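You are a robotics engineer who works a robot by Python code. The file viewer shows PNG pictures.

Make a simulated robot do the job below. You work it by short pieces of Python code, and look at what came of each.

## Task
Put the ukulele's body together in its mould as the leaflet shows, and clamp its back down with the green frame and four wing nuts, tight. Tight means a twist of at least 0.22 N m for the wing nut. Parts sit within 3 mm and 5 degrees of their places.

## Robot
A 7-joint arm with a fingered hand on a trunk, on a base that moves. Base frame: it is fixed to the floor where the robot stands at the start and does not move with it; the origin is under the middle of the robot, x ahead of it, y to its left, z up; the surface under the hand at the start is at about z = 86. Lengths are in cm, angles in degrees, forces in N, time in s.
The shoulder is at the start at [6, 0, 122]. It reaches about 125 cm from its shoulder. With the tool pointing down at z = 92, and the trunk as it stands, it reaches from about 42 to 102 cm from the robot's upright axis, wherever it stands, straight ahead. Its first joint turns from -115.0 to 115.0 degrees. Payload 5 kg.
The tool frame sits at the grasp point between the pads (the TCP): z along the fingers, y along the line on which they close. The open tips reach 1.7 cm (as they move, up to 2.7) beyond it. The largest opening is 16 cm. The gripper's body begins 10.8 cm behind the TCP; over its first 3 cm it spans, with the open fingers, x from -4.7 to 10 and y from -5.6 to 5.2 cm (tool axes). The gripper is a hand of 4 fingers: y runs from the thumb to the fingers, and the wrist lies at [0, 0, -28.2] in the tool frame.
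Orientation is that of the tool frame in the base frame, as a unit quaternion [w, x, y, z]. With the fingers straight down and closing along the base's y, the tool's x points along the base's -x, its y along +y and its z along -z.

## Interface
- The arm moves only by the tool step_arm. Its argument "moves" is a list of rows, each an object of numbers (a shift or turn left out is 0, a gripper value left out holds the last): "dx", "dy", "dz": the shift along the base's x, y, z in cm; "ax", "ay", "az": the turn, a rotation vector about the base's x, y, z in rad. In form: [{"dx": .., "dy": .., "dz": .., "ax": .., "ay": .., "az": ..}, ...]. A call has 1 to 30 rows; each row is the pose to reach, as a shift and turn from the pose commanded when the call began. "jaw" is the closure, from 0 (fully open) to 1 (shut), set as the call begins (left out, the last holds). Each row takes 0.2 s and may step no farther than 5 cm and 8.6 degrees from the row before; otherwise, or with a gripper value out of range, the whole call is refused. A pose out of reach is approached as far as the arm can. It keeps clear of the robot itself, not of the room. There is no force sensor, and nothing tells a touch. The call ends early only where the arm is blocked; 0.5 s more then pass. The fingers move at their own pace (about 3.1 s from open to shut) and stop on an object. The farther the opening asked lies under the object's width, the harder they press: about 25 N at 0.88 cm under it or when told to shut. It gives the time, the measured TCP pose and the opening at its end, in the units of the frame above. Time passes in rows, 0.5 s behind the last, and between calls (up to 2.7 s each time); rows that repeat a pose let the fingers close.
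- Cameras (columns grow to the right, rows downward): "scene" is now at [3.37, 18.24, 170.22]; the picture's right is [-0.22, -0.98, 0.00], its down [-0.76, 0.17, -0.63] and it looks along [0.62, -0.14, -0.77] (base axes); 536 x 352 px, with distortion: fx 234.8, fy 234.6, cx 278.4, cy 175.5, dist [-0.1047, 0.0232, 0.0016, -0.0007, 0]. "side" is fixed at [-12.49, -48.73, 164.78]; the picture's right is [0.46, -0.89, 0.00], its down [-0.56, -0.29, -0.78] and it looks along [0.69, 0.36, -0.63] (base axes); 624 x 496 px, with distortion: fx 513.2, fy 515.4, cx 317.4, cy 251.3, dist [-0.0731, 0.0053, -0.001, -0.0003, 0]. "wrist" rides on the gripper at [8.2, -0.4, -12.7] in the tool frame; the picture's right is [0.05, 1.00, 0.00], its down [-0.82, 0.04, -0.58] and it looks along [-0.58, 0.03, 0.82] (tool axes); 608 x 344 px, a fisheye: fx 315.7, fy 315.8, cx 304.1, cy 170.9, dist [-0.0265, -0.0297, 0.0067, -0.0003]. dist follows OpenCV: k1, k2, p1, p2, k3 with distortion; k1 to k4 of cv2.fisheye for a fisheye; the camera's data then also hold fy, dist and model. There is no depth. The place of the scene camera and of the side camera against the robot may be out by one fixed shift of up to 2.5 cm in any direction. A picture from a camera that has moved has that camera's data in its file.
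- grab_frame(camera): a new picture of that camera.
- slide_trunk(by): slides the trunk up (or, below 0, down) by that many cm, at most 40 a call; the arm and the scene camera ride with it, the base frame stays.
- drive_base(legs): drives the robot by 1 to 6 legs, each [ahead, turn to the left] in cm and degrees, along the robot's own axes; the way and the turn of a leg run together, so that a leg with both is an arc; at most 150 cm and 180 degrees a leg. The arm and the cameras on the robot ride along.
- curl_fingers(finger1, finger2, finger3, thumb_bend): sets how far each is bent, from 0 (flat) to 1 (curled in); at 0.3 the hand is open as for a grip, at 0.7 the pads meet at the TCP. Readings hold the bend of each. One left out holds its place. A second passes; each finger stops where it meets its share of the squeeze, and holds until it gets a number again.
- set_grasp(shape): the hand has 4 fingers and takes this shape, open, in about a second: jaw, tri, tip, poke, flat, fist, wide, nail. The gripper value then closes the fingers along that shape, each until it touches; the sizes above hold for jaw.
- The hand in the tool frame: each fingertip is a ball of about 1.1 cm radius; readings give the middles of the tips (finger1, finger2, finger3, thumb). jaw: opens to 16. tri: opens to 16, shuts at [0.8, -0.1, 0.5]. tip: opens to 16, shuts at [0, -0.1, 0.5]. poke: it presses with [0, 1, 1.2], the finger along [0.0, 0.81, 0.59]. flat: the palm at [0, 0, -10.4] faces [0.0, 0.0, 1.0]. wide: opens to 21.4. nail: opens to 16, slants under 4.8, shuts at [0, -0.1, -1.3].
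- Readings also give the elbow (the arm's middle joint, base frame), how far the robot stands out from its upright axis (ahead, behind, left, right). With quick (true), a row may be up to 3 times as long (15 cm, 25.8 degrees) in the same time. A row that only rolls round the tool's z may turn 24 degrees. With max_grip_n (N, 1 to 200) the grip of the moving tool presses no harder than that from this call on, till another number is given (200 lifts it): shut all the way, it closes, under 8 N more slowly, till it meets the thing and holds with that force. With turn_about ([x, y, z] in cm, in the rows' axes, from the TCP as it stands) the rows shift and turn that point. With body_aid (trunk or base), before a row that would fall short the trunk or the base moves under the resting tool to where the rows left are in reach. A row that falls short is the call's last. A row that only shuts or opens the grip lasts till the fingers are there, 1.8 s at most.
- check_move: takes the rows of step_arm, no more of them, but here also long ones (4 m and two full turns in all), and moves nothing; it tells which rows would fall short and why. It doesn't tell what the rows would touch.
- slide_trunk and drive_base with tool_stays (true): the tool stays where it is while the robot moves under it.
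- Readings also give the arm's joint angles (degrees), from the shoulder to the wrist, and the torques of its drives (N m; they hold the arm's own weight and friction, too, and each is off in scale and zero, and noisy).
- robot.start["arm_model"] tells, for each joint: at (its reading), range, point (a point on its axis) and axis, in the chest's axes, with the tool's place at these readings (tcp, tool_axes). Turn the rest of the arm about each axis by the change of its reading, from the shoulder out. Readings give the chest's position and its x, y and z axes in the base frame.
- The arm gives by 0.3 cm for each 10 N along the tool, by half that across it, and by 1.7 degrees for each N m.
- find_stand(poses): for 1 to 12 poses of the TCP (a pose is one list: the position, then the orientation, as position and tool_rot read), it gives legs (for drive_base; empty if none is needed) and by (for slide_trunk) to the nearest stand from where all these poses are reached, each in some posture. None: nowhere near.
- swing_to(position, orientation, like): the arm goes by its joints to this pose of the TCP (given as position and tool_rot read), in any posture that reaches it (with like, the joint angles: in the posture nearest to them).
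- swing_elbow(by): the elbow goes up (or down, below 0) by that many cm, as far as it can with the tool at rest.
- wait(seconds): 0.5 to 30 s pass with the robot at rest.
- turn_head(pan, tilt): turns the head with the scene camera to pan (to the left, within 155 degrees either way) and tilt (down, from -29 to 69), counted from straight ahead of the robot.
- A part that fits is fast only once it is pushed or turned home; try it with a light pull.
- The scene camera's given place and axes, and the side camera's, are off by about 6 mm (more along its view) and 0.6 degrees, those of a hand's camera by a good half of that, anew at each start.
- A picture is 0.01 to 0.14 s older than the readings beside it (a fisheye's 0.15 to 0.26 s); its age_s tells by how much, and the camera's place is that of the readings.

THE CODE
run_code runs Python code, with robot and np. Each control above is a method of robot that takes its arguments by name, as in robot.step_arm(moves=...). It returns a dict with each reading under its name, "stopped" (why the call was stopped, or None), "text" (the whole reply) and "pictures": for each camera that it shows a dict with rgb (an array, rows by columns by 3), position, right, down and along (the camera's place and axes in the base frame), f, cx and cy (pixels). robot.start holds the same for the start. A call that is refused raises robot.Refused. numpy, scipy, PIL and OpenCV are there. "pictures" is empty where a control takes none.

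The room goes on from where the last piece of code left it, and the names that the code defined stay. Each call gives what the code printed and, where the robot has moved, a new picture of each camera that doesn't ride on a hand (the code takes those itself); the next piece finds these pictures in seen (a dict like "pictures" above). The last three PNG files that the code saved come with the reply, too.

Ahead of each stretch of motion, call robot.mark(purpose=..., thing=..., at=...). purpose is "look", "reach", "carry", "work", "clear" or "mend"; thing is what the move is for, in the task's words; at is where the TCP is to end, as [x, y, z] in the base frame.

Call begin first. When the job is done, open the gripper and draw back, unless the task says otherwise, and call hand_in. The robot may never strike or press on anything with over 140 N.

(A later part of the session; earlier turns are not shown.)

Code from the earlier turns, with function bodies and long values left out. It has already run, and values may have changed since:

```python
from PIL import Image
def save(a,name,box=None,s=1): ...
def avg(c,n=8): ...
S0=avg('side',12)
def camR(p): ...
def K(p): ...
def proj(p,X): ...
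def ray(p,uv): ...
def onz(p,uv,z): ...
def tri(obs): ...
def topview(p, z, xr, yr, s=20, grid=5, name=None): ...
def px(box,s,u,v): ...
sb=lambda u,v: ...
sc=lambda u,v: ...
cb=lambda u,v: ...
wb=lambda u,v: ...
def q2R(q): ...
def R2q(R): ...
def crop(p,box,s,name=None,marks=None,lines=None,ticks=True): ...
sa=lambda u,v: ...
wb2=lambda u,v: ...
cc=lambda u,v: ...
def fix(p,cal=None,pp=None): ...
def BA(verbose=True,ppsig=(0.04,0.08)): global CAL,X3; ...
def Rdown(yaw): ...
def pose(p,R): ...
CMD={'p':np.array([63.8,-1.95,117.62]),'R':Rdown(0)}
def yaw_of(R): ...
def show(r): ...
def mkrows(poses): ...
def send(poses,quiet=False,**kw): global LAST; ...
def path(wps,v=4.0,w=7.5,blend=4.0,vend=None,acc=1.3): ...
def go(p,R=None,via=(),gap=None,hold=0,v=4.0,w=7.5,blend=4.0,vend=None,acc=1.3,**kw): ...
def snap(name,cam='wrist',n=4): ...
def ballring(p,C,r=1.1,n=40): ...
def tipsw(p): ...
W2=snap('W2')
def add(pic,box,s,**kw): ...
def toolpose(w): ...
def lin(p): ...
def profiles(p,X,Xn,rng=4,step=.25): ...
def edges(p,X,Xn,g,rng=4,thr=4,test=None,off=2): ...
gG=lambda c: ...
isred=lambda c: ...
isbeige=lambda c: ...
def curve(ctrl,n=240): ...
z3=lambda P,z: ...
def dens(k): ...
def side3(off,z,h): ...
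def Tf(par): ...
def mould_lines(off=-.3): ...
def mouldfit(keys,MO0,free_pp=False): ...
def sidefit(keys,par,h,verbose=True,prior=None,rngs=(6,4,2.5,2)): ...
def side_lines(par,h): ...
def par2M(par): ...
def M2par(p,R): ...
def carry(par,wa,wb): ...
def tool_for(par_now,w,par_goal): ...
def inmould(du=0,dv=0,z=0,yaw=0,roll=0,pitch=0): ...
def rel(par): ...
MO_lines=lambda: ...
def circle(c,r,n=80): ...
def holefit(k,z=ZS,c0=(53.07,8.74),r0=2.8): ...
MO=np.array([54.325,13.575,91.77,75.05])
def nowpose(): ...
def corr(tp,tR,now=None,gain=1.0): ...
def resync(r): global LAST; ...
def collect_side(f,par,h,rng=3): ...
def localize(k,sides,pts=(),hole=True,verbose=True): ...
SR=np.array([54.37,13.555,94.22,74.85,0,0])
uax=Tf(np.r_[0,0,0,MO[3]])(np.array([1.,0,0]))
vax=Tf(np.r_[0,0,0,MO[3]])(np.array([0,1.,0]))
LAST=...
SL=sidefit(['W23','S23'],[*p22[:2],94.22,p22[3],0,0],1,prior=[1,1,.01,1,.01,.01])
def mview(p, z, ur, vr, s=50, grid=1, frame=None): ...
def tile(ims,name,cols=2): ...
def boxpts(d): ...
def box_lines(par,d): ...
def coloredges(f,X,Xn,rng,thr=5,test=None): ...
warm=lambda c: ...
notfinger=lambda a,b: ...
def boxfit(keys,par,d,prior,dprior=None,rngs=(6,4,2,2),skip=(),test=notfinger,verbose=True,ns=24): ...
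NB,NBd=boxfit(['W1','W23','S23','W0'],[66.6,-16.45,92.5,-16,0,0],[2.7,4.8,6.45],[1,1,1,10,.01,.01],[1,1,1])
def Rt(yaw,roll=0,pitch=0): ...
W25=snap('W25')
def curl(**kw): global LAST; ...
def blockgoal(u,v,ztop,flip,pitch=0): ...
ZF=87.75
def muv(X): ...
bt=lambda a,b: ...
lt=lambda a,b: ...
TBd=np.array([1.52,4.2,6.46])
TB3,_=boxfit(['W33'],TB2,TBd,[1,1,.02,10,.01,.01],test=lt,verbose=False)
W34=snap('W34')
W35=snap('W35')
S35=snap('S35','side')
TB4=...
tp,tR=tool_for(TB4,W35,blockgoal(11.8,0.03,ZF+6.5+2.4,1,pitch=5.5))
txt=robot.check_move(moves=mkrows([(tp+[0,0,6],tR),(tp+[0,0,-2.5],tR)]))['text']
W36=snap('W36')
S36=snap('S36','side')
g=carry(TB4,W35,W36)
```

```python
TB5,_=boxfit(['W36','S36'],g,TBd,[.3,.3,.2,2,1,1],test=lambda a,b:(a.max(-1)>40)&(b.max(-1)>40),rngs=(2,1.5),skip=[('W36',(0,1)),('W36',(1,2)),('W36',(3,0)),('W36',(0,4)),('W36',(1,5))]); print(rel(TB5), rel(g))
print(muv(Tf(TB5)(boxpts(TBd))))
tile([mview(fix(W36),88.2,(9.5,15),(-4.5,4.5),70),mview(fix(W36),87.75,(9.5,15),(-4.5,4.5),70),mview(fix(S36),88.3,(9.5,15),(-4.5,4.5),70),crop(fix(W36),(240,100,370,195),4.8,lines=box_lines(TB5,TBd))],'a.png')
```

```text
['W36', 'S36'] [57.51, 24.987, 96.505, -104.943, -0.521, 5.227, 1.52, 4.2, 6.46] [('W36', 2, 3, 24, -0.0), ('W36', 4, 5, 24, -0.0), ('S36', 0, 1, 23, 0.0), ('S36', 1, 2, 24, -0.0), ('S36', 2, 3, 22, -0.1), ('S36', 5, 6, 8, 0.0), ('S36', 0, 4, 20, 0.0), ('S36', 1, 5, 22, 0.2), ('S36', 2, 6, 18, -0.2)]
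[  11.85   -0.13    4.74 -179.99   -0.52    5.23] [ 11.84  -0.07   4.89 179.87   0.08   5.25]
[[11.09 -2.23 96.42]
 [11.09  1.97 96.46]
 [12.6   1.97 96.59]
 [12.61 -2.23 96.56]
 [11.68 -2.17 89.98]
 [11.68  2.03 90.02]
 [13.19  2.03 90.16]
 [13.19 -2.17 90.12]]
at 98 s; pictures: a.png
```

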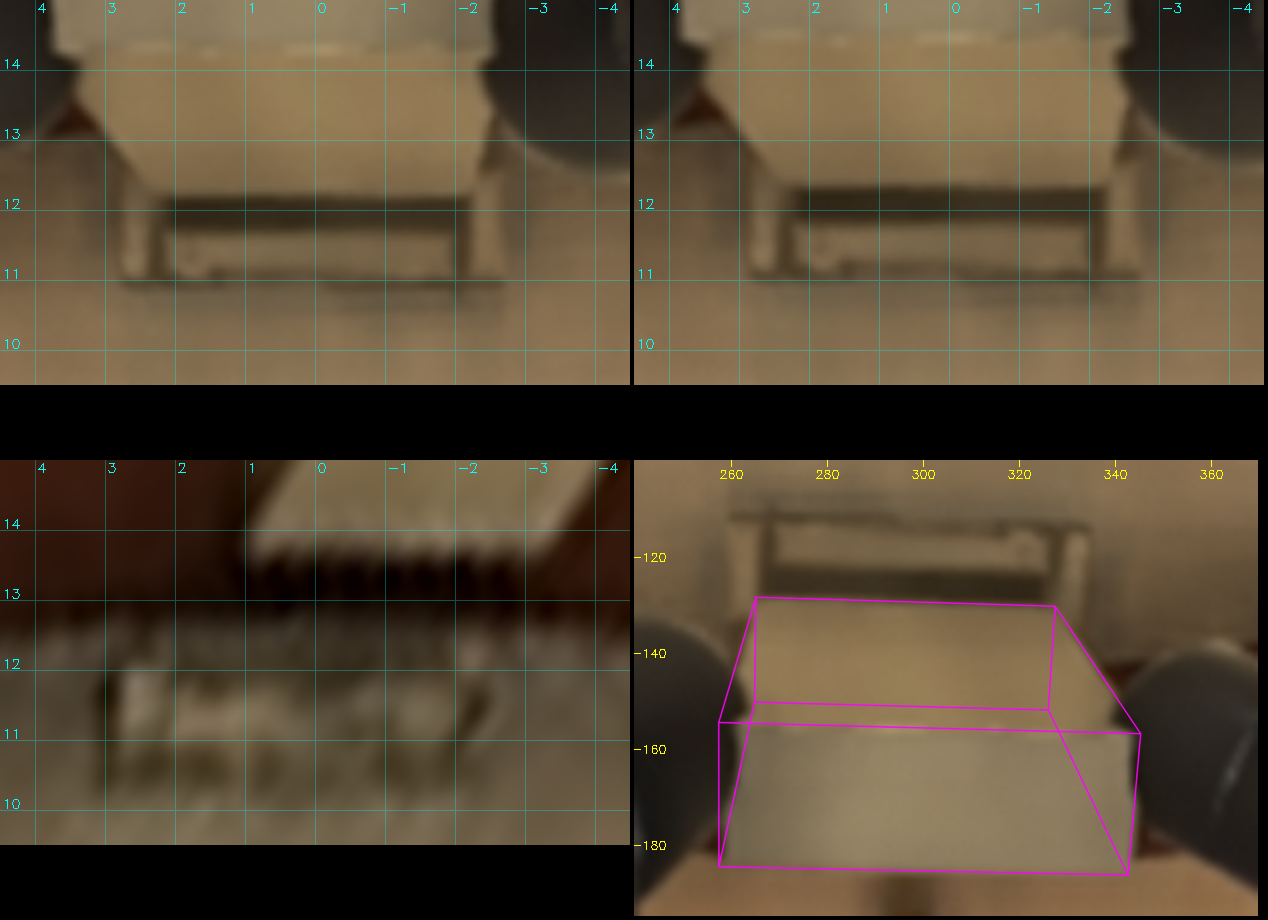

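```python
c0=CMD['p'].copy(); d=uax*.16+vax*.09
r=go(c0+d+[0,0,-2.3],via=[(c0+d+[0,0,-1.0],None)],v=.6,vend=.15,blend=.3,hold=2)
W37=snap('W37'); S37=snap('S37','side')
localize('W37',[(SR,-1),(SL,1)])
g=carry(TB5,W36,W37); print(rel(g))
crop(fix(W37),(200,70,420,240),5,'a.png',lines=box_lines(g,TBd))
crop(fix(S37),(110,170,230,290),9,'b.png')
```

```text
t 100.1 pos [57.29 24.82 94.37] err [ 0.04 -0.03  0.11] roterr [-0.23 -0.36 -0.26] gap 13.34 stopped None
   q [-5.2, 41.5, 30.1, 111.1, -35.2, 48.0, -106.8] tau [0.09, -41.93, 7.08, -10.12, -0.11, -0.47, -0.1]
   tips [[2.93, 11.36, -0.58], [0.01, 2.85, 0.6], [-3.04, 11.87, -1.07], [-0.03, -3.12, 0.42]] bend [0.1, 0.61, 0.08, 0.61]
pp W37 [ 0.07 -0.02 -0.22 -0.27  0.07 -0.14] 357 0.4205868632692619
[ 11.98   0.14   2.58 179.75  -0.39   5.37]
at 100 s; pictures: scene, side, a.png, b.png
```

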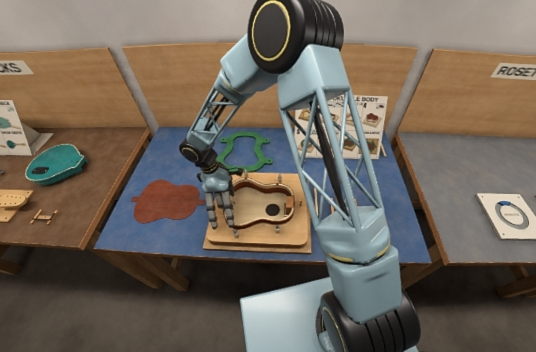

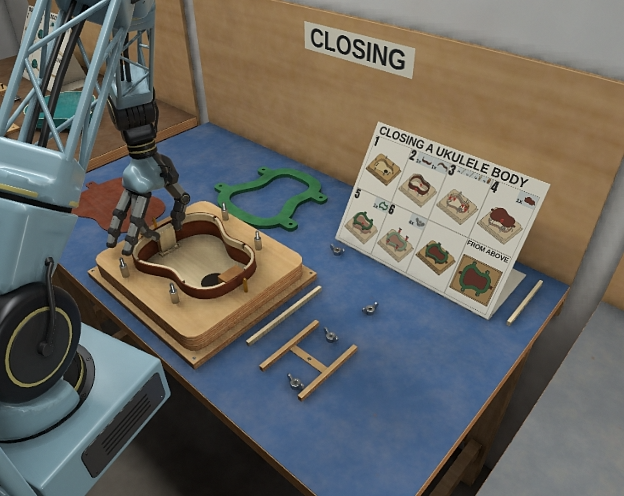

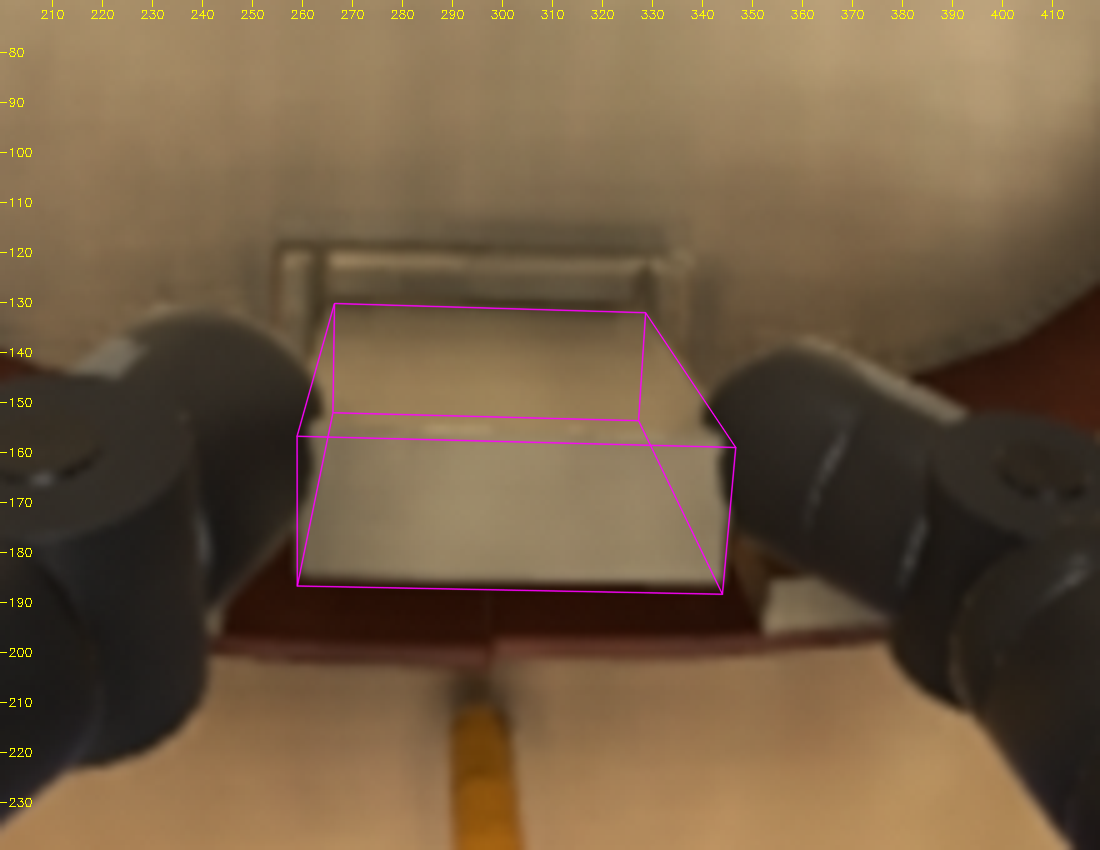

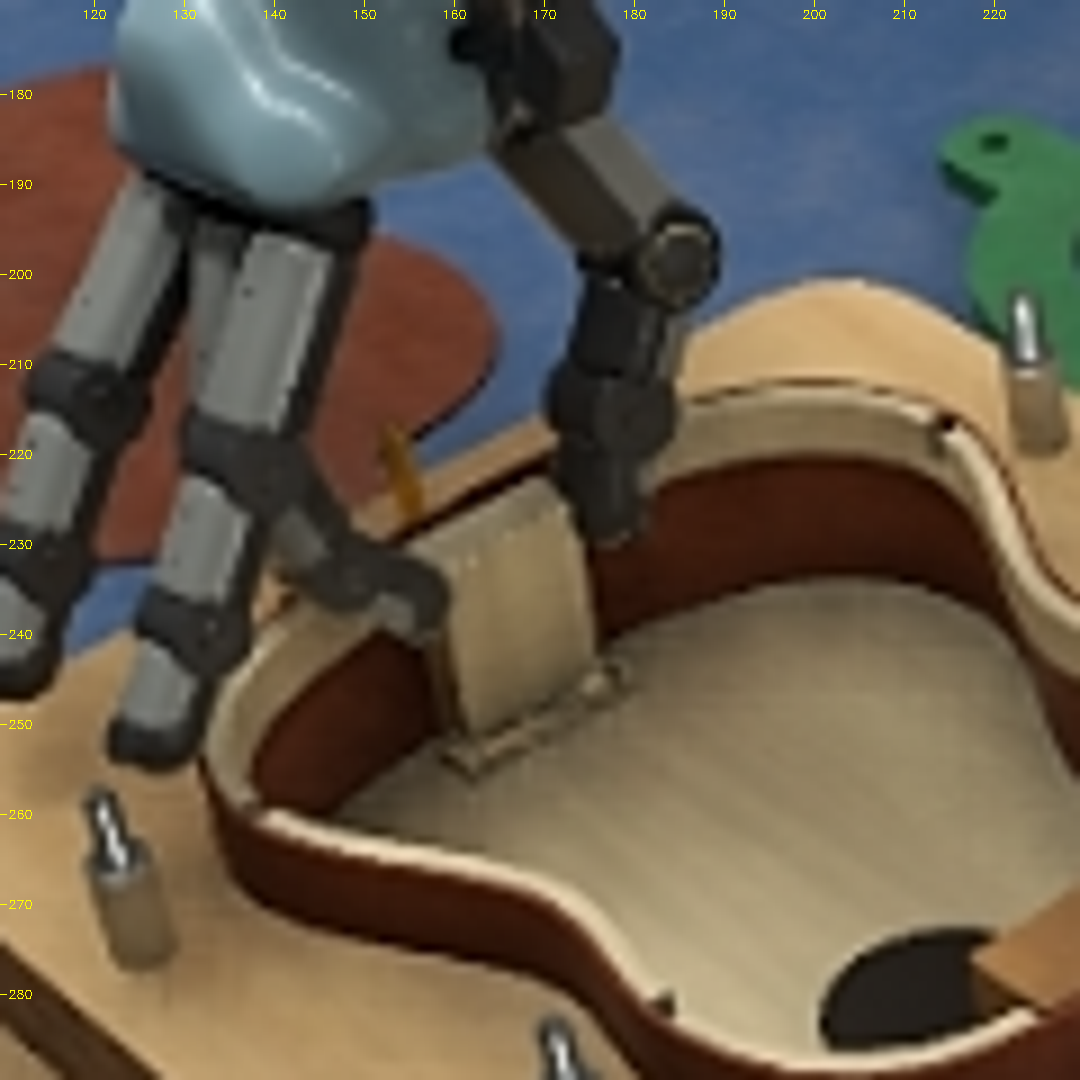

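```python
robot.mark(purpose='clear',thing='tail block',at=[58,17,104])
r=curl(finger2=.565,thumb_bend=.565)
t=np.array(r['fingertips']); print(t[1,1]-t[3,1]-2.2)
if t[1,1]-t[3,1]-2.2>4.5:
    go([57.5,15,104],Rt(62),via=[(CMD['p']-uax*.3+[0,0,5],CMD['R'])],v=3,blend=2,hold=2)
W38=snap('W38'); S38=snap('S38','side')
crop(fix(W38),(0,0,608,344),2.3,'a.png')
crop(fix(S38),(120,195,270,310),8,'b.png',lines=box_lines(blockgoal(12.62,0,94.22,1),TBd)+box_lines(blockgoal(-11.87,0.05,94.22,1),NBd))
```

```text
t 101.4 pos [57.2  24.66 94.22] err [-0.05 -0.19 -0.04] roterr [-0.3  -0.28 -0.42] gap 14.45 stopped None
   q [-5.2, 41.6, 30.1, 111.1, -35.1, 48.0, -106.8] tau [-0.65, -43.13, 9.32, -10.57, 0.13, -0.77, -0.29]
   tips [[3.05, 11.21, -0.51], [0.0, 3.81, 0.64], [-3.0, 12.38, -1.46], [0.03, -4.42, 0.35]] bend [0.11, 0.56, 0.01, 0.54]
6.03
t 103.6 pos [ 57.42  15.12 103.94] err [-0.08  0.12 -0.06] roterr [-0.2  -0.12 -0.15] gap 14.21 stopped None
   q [13.5, 25.8, 35.3, 121.7, -23.8, 39.2, -113.6] tau [0.55, -33.46, 5.91, -11.24, 0.06, 0.07, -0.01]
   tips [[3.05, 11.21, -0.51], [0.0, 3.93, 0.57], [-2.98, 12.27, -1.24], [-0.04, -4.1, 0.37]] bend [0.11, 0.56, 0.02, 0.56]
at 104 s; pictures: scene, side, a.png, b.png
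```

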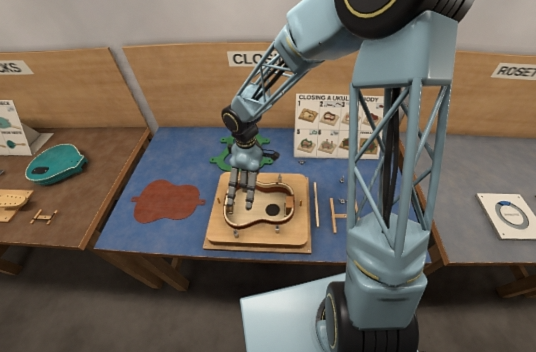

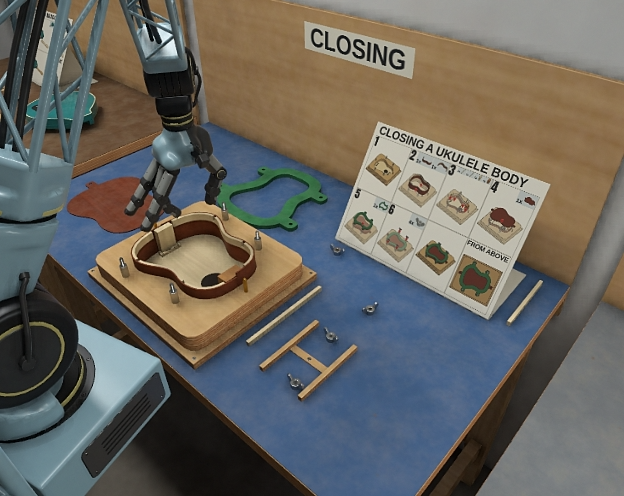

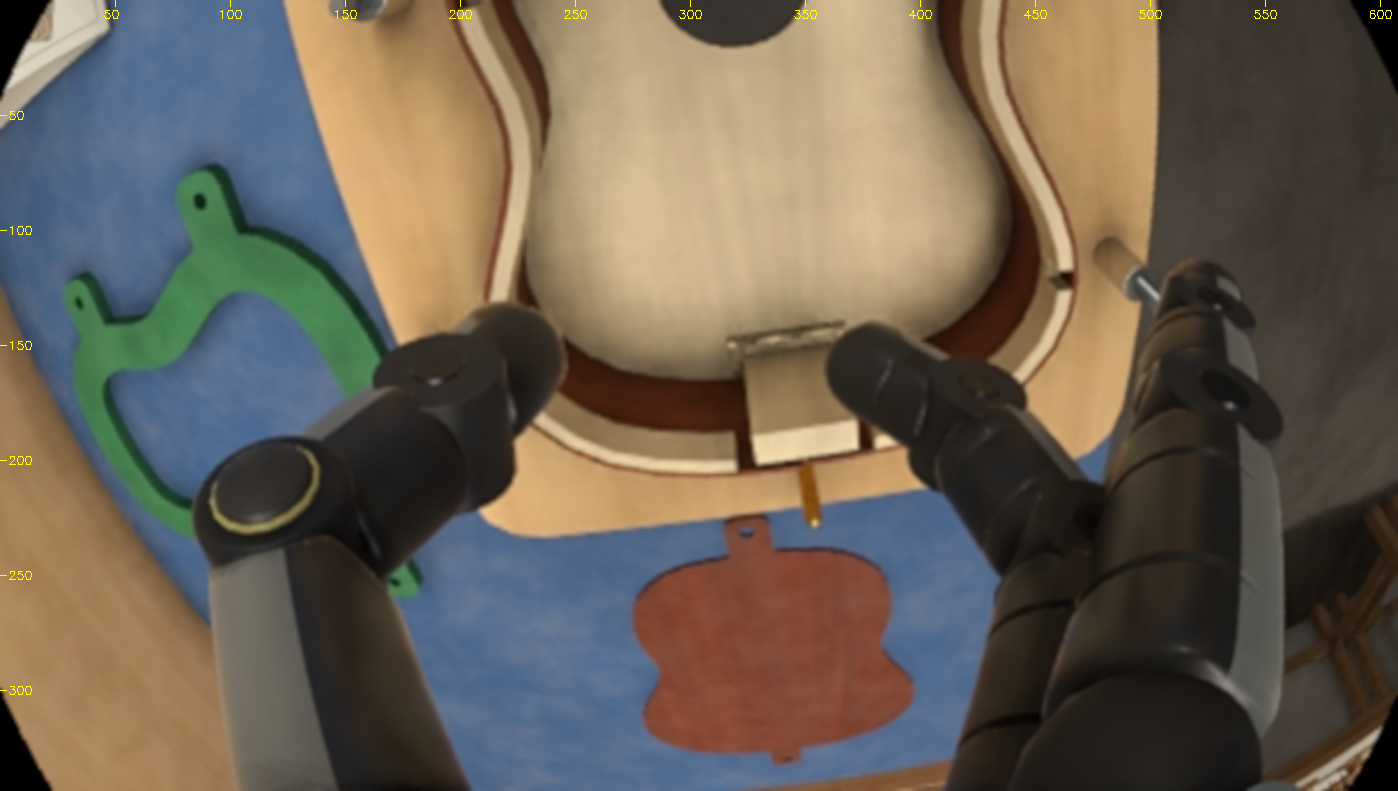

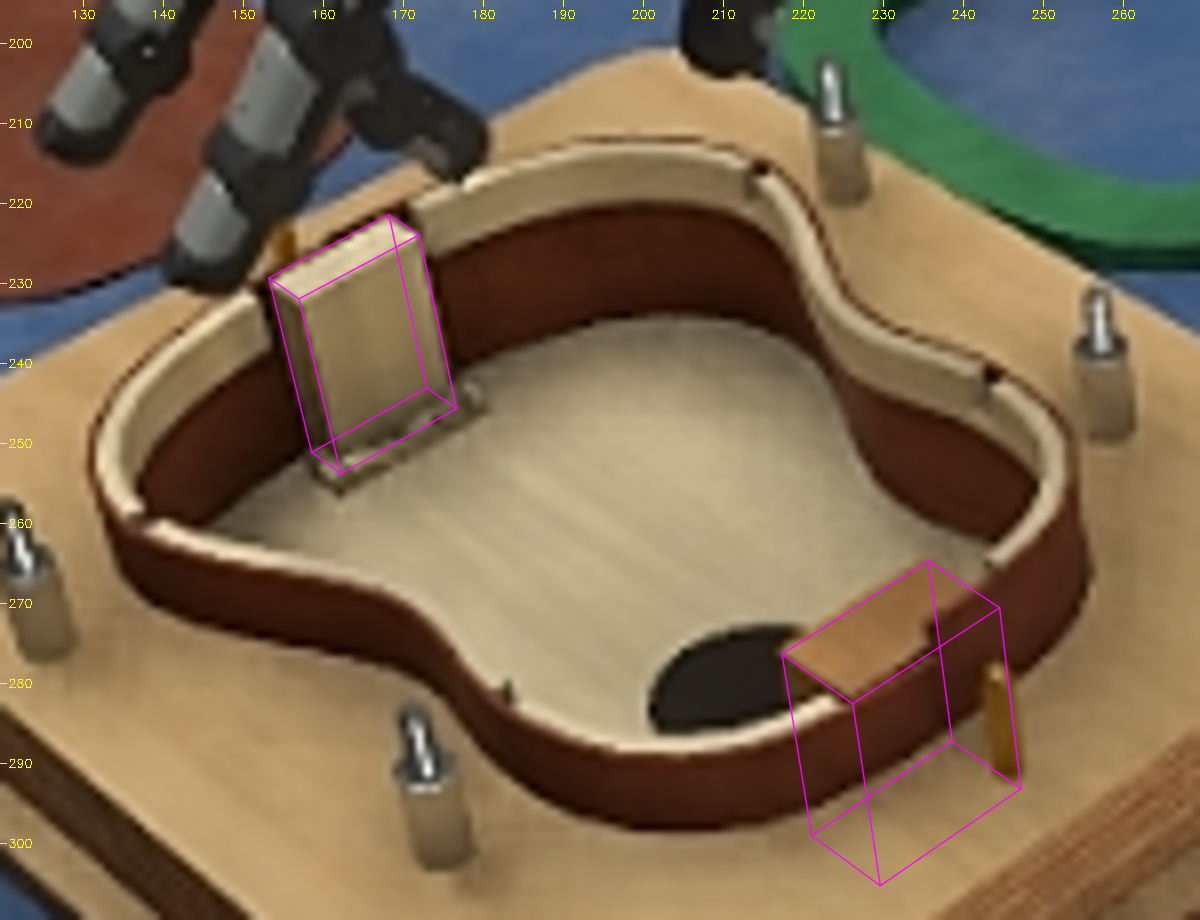

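```python
q=sidefit(['S38','W38'],SR,-1,rngs=(8,6,4,2.5,2)); print(rel(q)); 
print(muv(Tf(q)(side3(0,0,-1)))[::24])
print(rel(sidefit(['S38','W38'],SL,1)))
print(rel(sidefit(['S37'],SR,-1,prior=[.1,.1,1,.5,3,3])),rel(sidefit(['S38'],q,-1,prior=[.1,.1,1,.5,3,3])))
tile([crop(fix(p),(195,205,270,300),8) for p in (S37,S38)],'a.png')
```

```text
['S38', 'W38'] [54.58, 13.874, 94.68, 74.103, 0.749, 1.959] [('S38', 176, -0.1, 0.32), ('S38', 176, 0.1, 0.41), ('S38', 114, -0.05, 0.13), ('S38', 6, -0.22, 0.49), ('W38', 109, 0.26, 0.33), ('W38', 110, 0.15, 0.35), ('W38', 99, 0.19, 0.18)]
[ 0.35 -0.17  2.91 -0.95  0.75  1.96]
[[ 13.77  -0.39  94.22]
 [ 13.46  -4.47  94.18]
 [ 12.09  -8.31  94.17]
 [  8.93 -10.81  94.24]
 [  4.91 -10.68  94.38]
 [  1.25  -8.82  94.53]
 [ -2.66  -7.94  94.68]
 [ -6.72  -8.42  94.81]
 [-10.58  -7.22  94.96]
 [-12.76  -3.87  95.08]]
['S38', 'W38'] [54.139, 13.699, 94.263, 74.882, 0.132, 0.217] [('S38', 182, -0.19, 0.33), ('S38', 179, 0.08, 0.32), ('S38', 28, -0.09, 0.14), ('W38', 86, 0.3, 0.28), ('W38', 84, 0.06, 0.27), ('W38', 102, 0.03, 0.33)]
[ 0.07  0.21  2.49 -0.17  0.13  0.22]
['S37'] [54.372, 13.62, 94.204, 74.673, -0.663, 0.733] [('S37', 157, -0.08, 0.12), ('S37', 163, -0.01, 0.18), ('S37', 110, 0.13, 0.15)]
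['S38'] [54.605, 13.853, 94.638, 74.619, 0.751, 2.339] [('S38', 177, -0.03, 0.18), ('S38', 177, 0.01, 0.21), ('S38', 115, 0.09, 0.14), ('S38', 5, -0.41, 0.2)]
[ 0.06 -0.03  2.43 -0.38 -0.66  0.73] [ 0.34 -0.2   2.87 -0.43  0.75  2.34]
at 104 s; pictures: a.png
```

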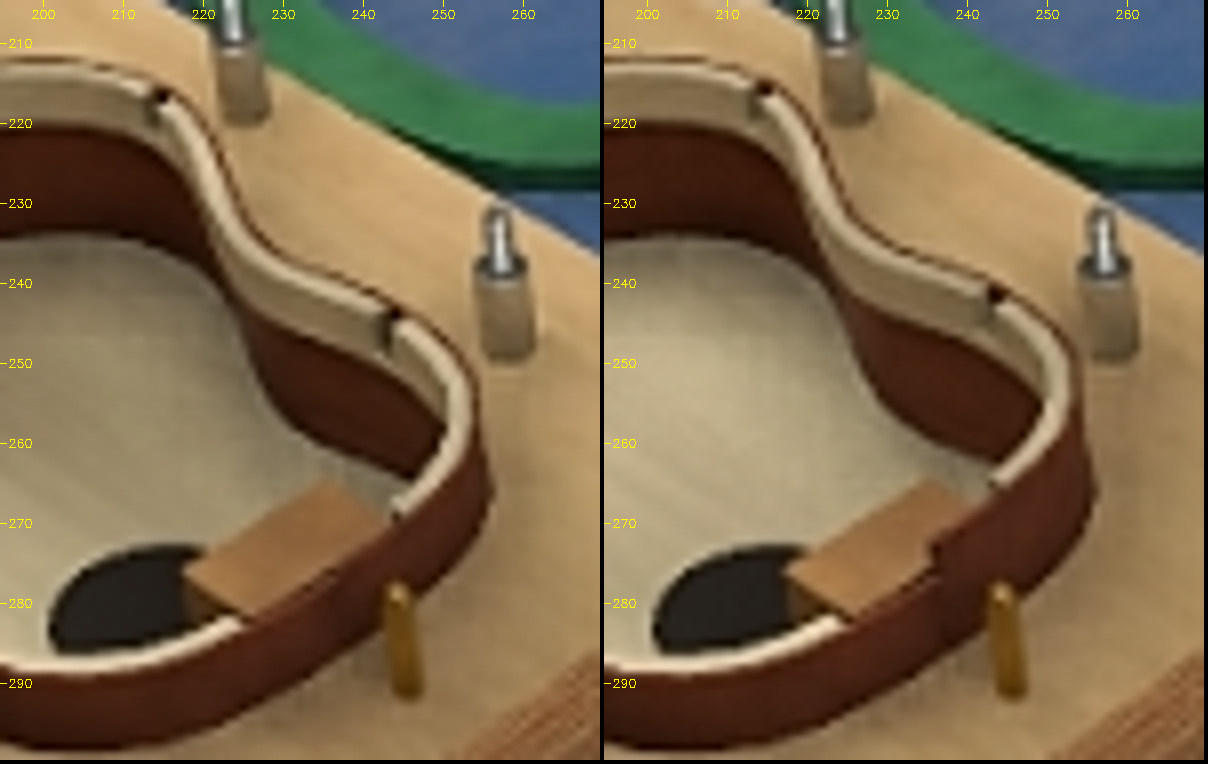

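```python
bl=lambda a,b:(warm(a)|warm(b))&(a.max(-1)>45)&(b.max(-1)>45)
LB,LBd=boxfit(['W1','W2','W23','W24','W25','S0'],[52.78,-9.7,87.0,74.8,0,0],[.7,21.7,1.0],[1,1,1,3,.01,.01],[1,1,1],rngs=(2,1.5,1.5),test=bl,verbose=False); print(LB,LBd,rel(LB))
a,b=onz(fix(S0),[sc(1114,366),sc(1246,202)],87.0); print(a,b)
SB,SBd=boxfit(['W2','S0','S38'],[*((a+b)/2)[:2],87.0,np.degrees(np.arctan2(*(b-a)[1::-1]))+90,0,0],[LBd[0],np.linalg.norm(b-a),LBd[2]],[1,1,.02,3,.01,.01],[.01,1,.01],rngs=(2,1.5,1.5),test=bl,verbose=False); print(SB,SBd,rel(SB))
print(muv(Tf(SB)(boxpts(SBd)))[:4]); print(muv(Tf(LB)(boxpts(LBd)))[:4])
tile([crop(fix(W25),(310,0,440,130),5,lines=box_lines(LB,LBd)),crop(fix(S38),(470,170,570,335),4,lines=box_lines(SB,SBd)),crop(fix(W2),(160,240,270,344),6,lines=box_lines(SB,SBd)),mview(fix(W25),87.55,(-26,-17),(-19,-11),70)],'a.png')
Image.fromarray(mview(fix(S38),86.03,(-68,-10),(-55,12),18,grid=5)).save('b.png')
print(muv(onz(fix(S38),[(487.5,319),(525.5,275),(492,314)],86.03)))
```

```text
[52.58 -9.76 87.15 75.74 -0.   -0.  ] [ 0.78 21.51  1.2 ] [-23.    -4.34  -4.62   0.69  -0.    -0.  ]
[ 71.29 -52.29  87.  ] [ 87.68 -56.68  87.  ]
[ 79.25 -54.51  87.23  75.79   0.    -0.  ] [ 0.79 16.82  1.15] [-59.35 -41.65  -4.54   0.74   0.    -0.  ]
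[[-59.07 -33.23  87.23]
 [-58.85 -50.05  87.23]
 [-59.64 -50.06  87.23]
 [-59.86 -33.24  87.23]]
[[-22.74   6.42  87.15]
 [-22.48 -15.09  87.15]
 [-23.26 -15.1   87.15]
 [-23.52   6.41  87.15]]
[[-55.42 -32.04  86.03]
 [-55.5  -50.82  86.03]
 [-55.45 -34.02  86.03]]
at 104 s; pictures: a.png, b.png
```

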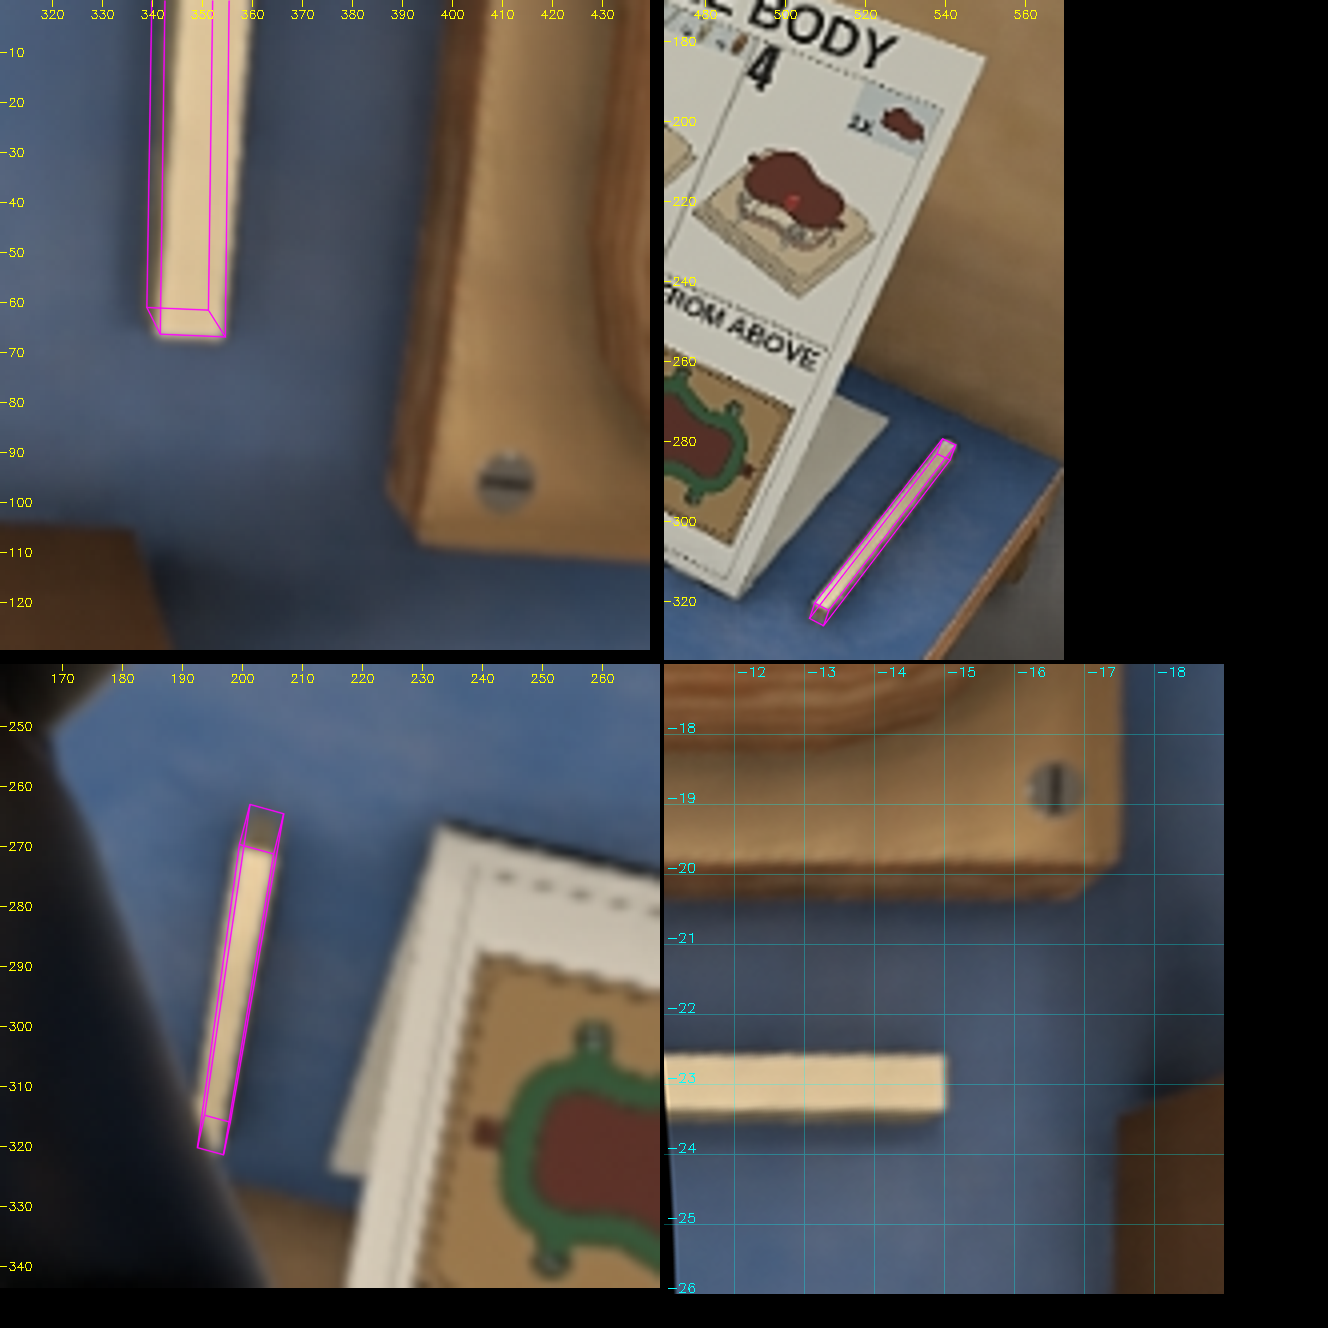

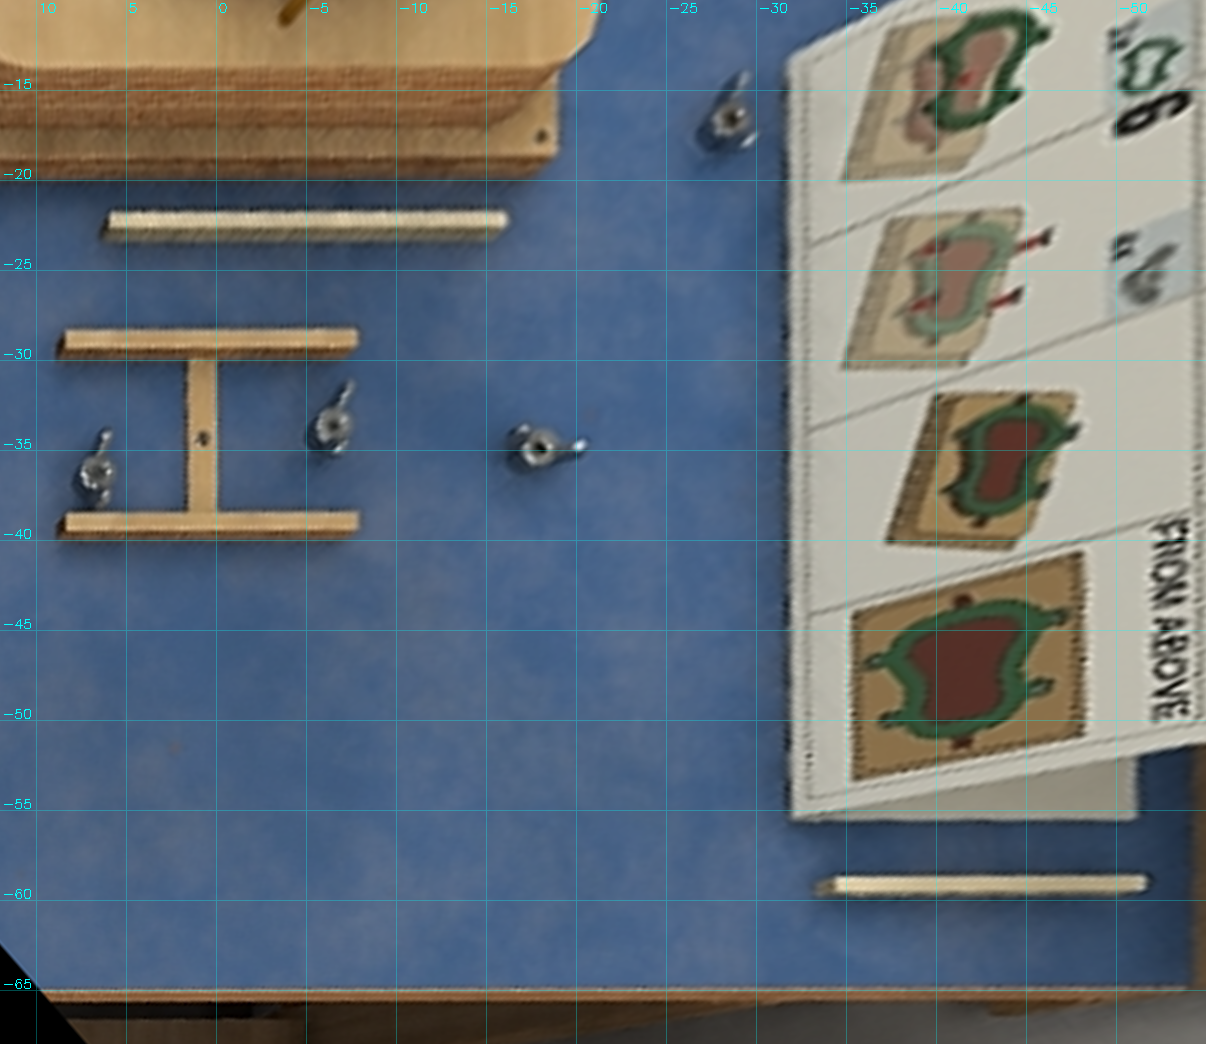

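```python
def M(u,v,z): 
    p=Tf(MO)(np.array([u,v,0.])); p[2]=z; return p
F2=np.array([0,9.05,.63])
Rp=Rt(MO[3]-90,6)
tgt=M(-12.35,-4.55,95.07)-Rp@F2
robot.mark(purpose='mend',thing='right-hand side of the body',at=list(map(float,tgt)))
r=robot.set_grasp(shape='jaw'); LAST=r; show(r)
print(robot.check_move(moves=mkrows([(tgt+[0,0,5],Rp),(tgt,Rp)]))['text'])
go(tgt+[0,0,2.0],Rp,via=[(tgt+[0,2,7],Rp)],blend=2.5,vend=.6,hold=1)
W39=snap('W39'); print(muv(tipsw(W39)))
crop(fix(W39),(300,0,608,300),4,'a.png')
```

```text
t 104.5 pos [ 57.45  15.12 103.93] err [-0.05  0.12 -0.07] roterr [-0.2  -0.12 -0.15] gap 15.96 stopped None
   q [13.5, 25.8, 35.3, 121.7, -23.8, 39.2, -113.6] tau [1.09, -33.48, 6.1, -11.51, -0.01, 0.1, -0.04]
   tips [[2.97, 9.12, 0.67], [0.09, 8.91, 0.56], [-3.01, 9.38, 0.54], [0.0, -9.07, 0.45]] bend [0.3, 0.31, 0.27, 0.31]
every row is in reach
fingertips at the last pose, as now bent (base frame): [[52.6, 1.3, 95.0], [55.5, 0.3, 95.1], [58.5, 0.1, 95.1], [50.9, -16.9, 97.1]]
t 108.3 pos [53.2  -8.32 98.61] err [-0.03 -0.16 -0.03] roterr [-0.01  0.03  0.1 ] gap 15.99 stopped None
   q [15.0, 23.8, 9.4, 130.3, -20.6, 28.8, -62.9] tau [0.8, -33.53, 1.29, -8.81, -0.19, -0.08, 0.21]
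   tips [[2.95, 9.14, 0.59], [-0.02, 8.93, 0.6], [-2.98, 9.08, 0.7], [-0.01, -9.15, 0.48]] bend [0.3, 0.3, 0.3, 0.3]
[[-12.42  -1.59  97.07]
 [-12.63  -4.57  97.08]
 [-12.48  -7.52  96.96]
 [-30.59  -4.59  99.09]]
at 108 s; pictures: scene, side, a.png
```

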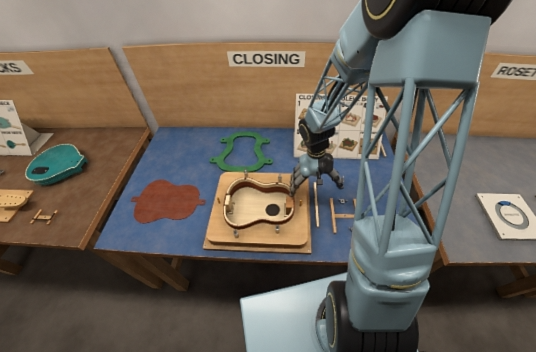

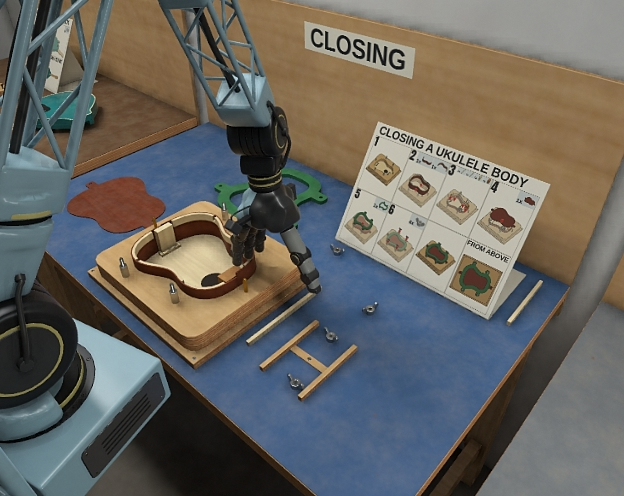

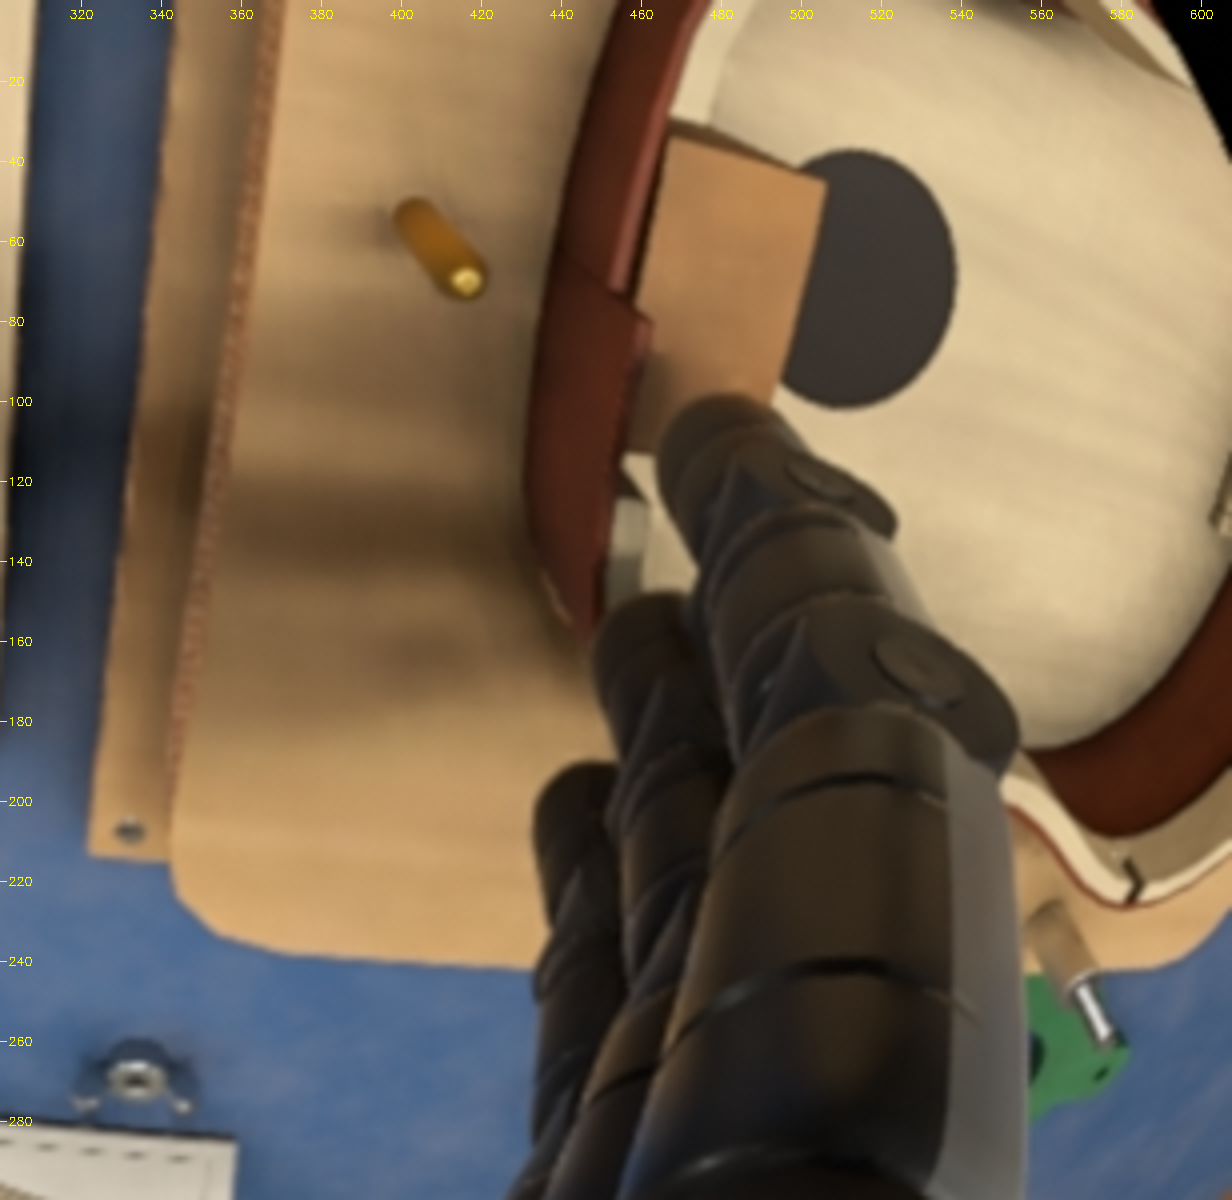

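```python
c0=CMD['p']+uax*.25
r=go(c0+[0,0,-2.1]-uax*.1,via=[(c0+[0,0,-.7],None)],v=.6,vend=.2,blend=.3,hold=1)
W40=snap('W40'); S40=snap('S40','side'); print(muv(tipsw(W40)))
print(rel(sidefit(['S40'],SR,-1,prior=[.1,.1,1,.5,3,3])))
crop(fix(W40),(380,0,608,260),4,'a.png')
```

```text
t 109.8 pos [53.4  -8.04 96.68] err [ 0.13 -0.02  0.14] roterr [ 0.53 -0.27  0.24] gap 15.98 stopped None
   q [14.4, 26.0, 8.9, 130.4, -21.4, 26.3, -62.0] tau [0.77, -31.05, 1.94, -7.57, 0.03, -0.23, -0.13]
   tips [[2.95, 9.14, 0.59], [0.09, 9.1, 0.63], [-2.95, 9.1, 0.63], [-0.01, -9.15, 0.48]] bend [0.3, 0.3, 0.3, 0.3]
[[-12.09  -1.7   95.22]
 [-12.12  -4.56  95.19]
 [-12.11  -7.6   95.2 ]
 [-30.28  -4.73  97.07]]
['S40'] [54.367, 13.561, 94.095, 75.079, -0.324, -0.25] [('S40', 106, -0.0, 0.28), ('S40', 122, 0.07, 0.42), ('S40', 77, 0.1, 0.09)]
[-0.   -0.04  2.33  0.03 -0.32 -0.25]
at 110 s; pictures: scene, side, a.png
```

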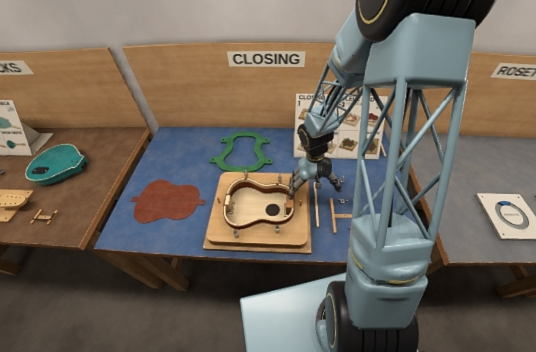

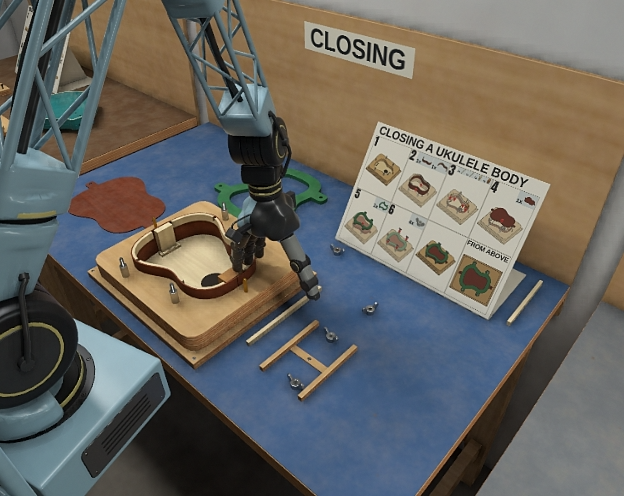

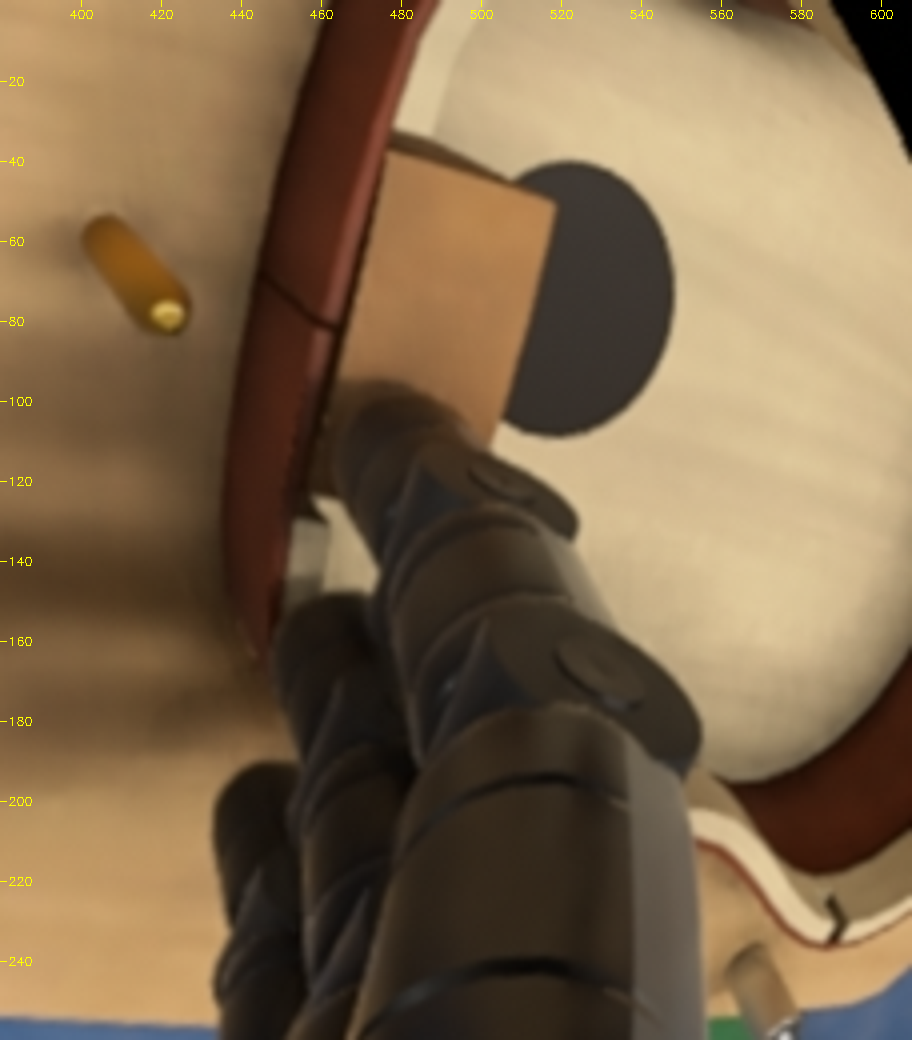

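```python
robot.mark(purpose='reach',thing='long brace',at=list(map(float,M(-23,-4.4,88.1)-Rp@F2)))
tgt=M(-22.97,-4.4,89.2)-Rp@F2
go(tgt,Rp,via=[(CMD['p']+[0,0,2.8],Rp),(tgt+[0,0,8.5]-uax*.2,Rp)],blend=1.5,v=3,vend=.6,hold=2)
W41=snap('W41'); S41=snap('S41','side'); print(muv(tipsw(W41)))
LBd=np.array([.8,21.4,1.15])
LB2,_=boxfit(['W41'],LB,LBd,[1,1,.02,3,.01,.01],rngs=(4,2,1.5),test=bl,verbose=True); print(rel(LB2))
crop(fix(W41),(300,0,608,300),4,'a.png',lines=box_lines(LB2,LBd)+[(ballring(fix(W41),c),(0,255,255)) for c in tipsw(W41)])
crop(fix(S41),(230,230,400,400),6,'b.png')
```

```text
t 112.5 pos [ 50.4  -18.36  90.68] err [ 0.05  0.02 -0.09] roterr [-0.01  0.03  0.1 ] gap 15.98 stopped None
   q [21.8, 32.5, 2.9, 131.2, -25.9, 17.5, -69.4] tau [0.25, -37.53, 1.31, -6.62, -0.12, 0.01, 0.03]
   tips [[2.95, 9.14, 0.59], [0.09, 9.1, 0.63], [-2.95, 9.1, 0.63], [-0.01, -9.15, 0.48]] bend [0.3, 0.3, 0.3, 0.3]
[[-22.84  -1.48  89.14]
 [-22.88  -4.34  89.1 ]
 [-22.88  -7.38  89.1 ]
 [-41.02  -4.47  91.16]]
['W41'] [52.682, -9.839, 87.154, 75.042, -0.001, -0.0, 0.8, 21.4, 1.15] [('W41', 0, 1, 16, 0.1), ('W41', 1, 2, 24, 0.1), ('W41', 2, 3, 23, 0.2), ('W41', 6, 7, 14, 0.1), ('W41', 2, 6, 16, -0.5)]
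[-23.05  -4.45  -4.62  -0.01  -0.    -0.  ]
at 113 s; pictures: scene, side, a.png, b.png
```

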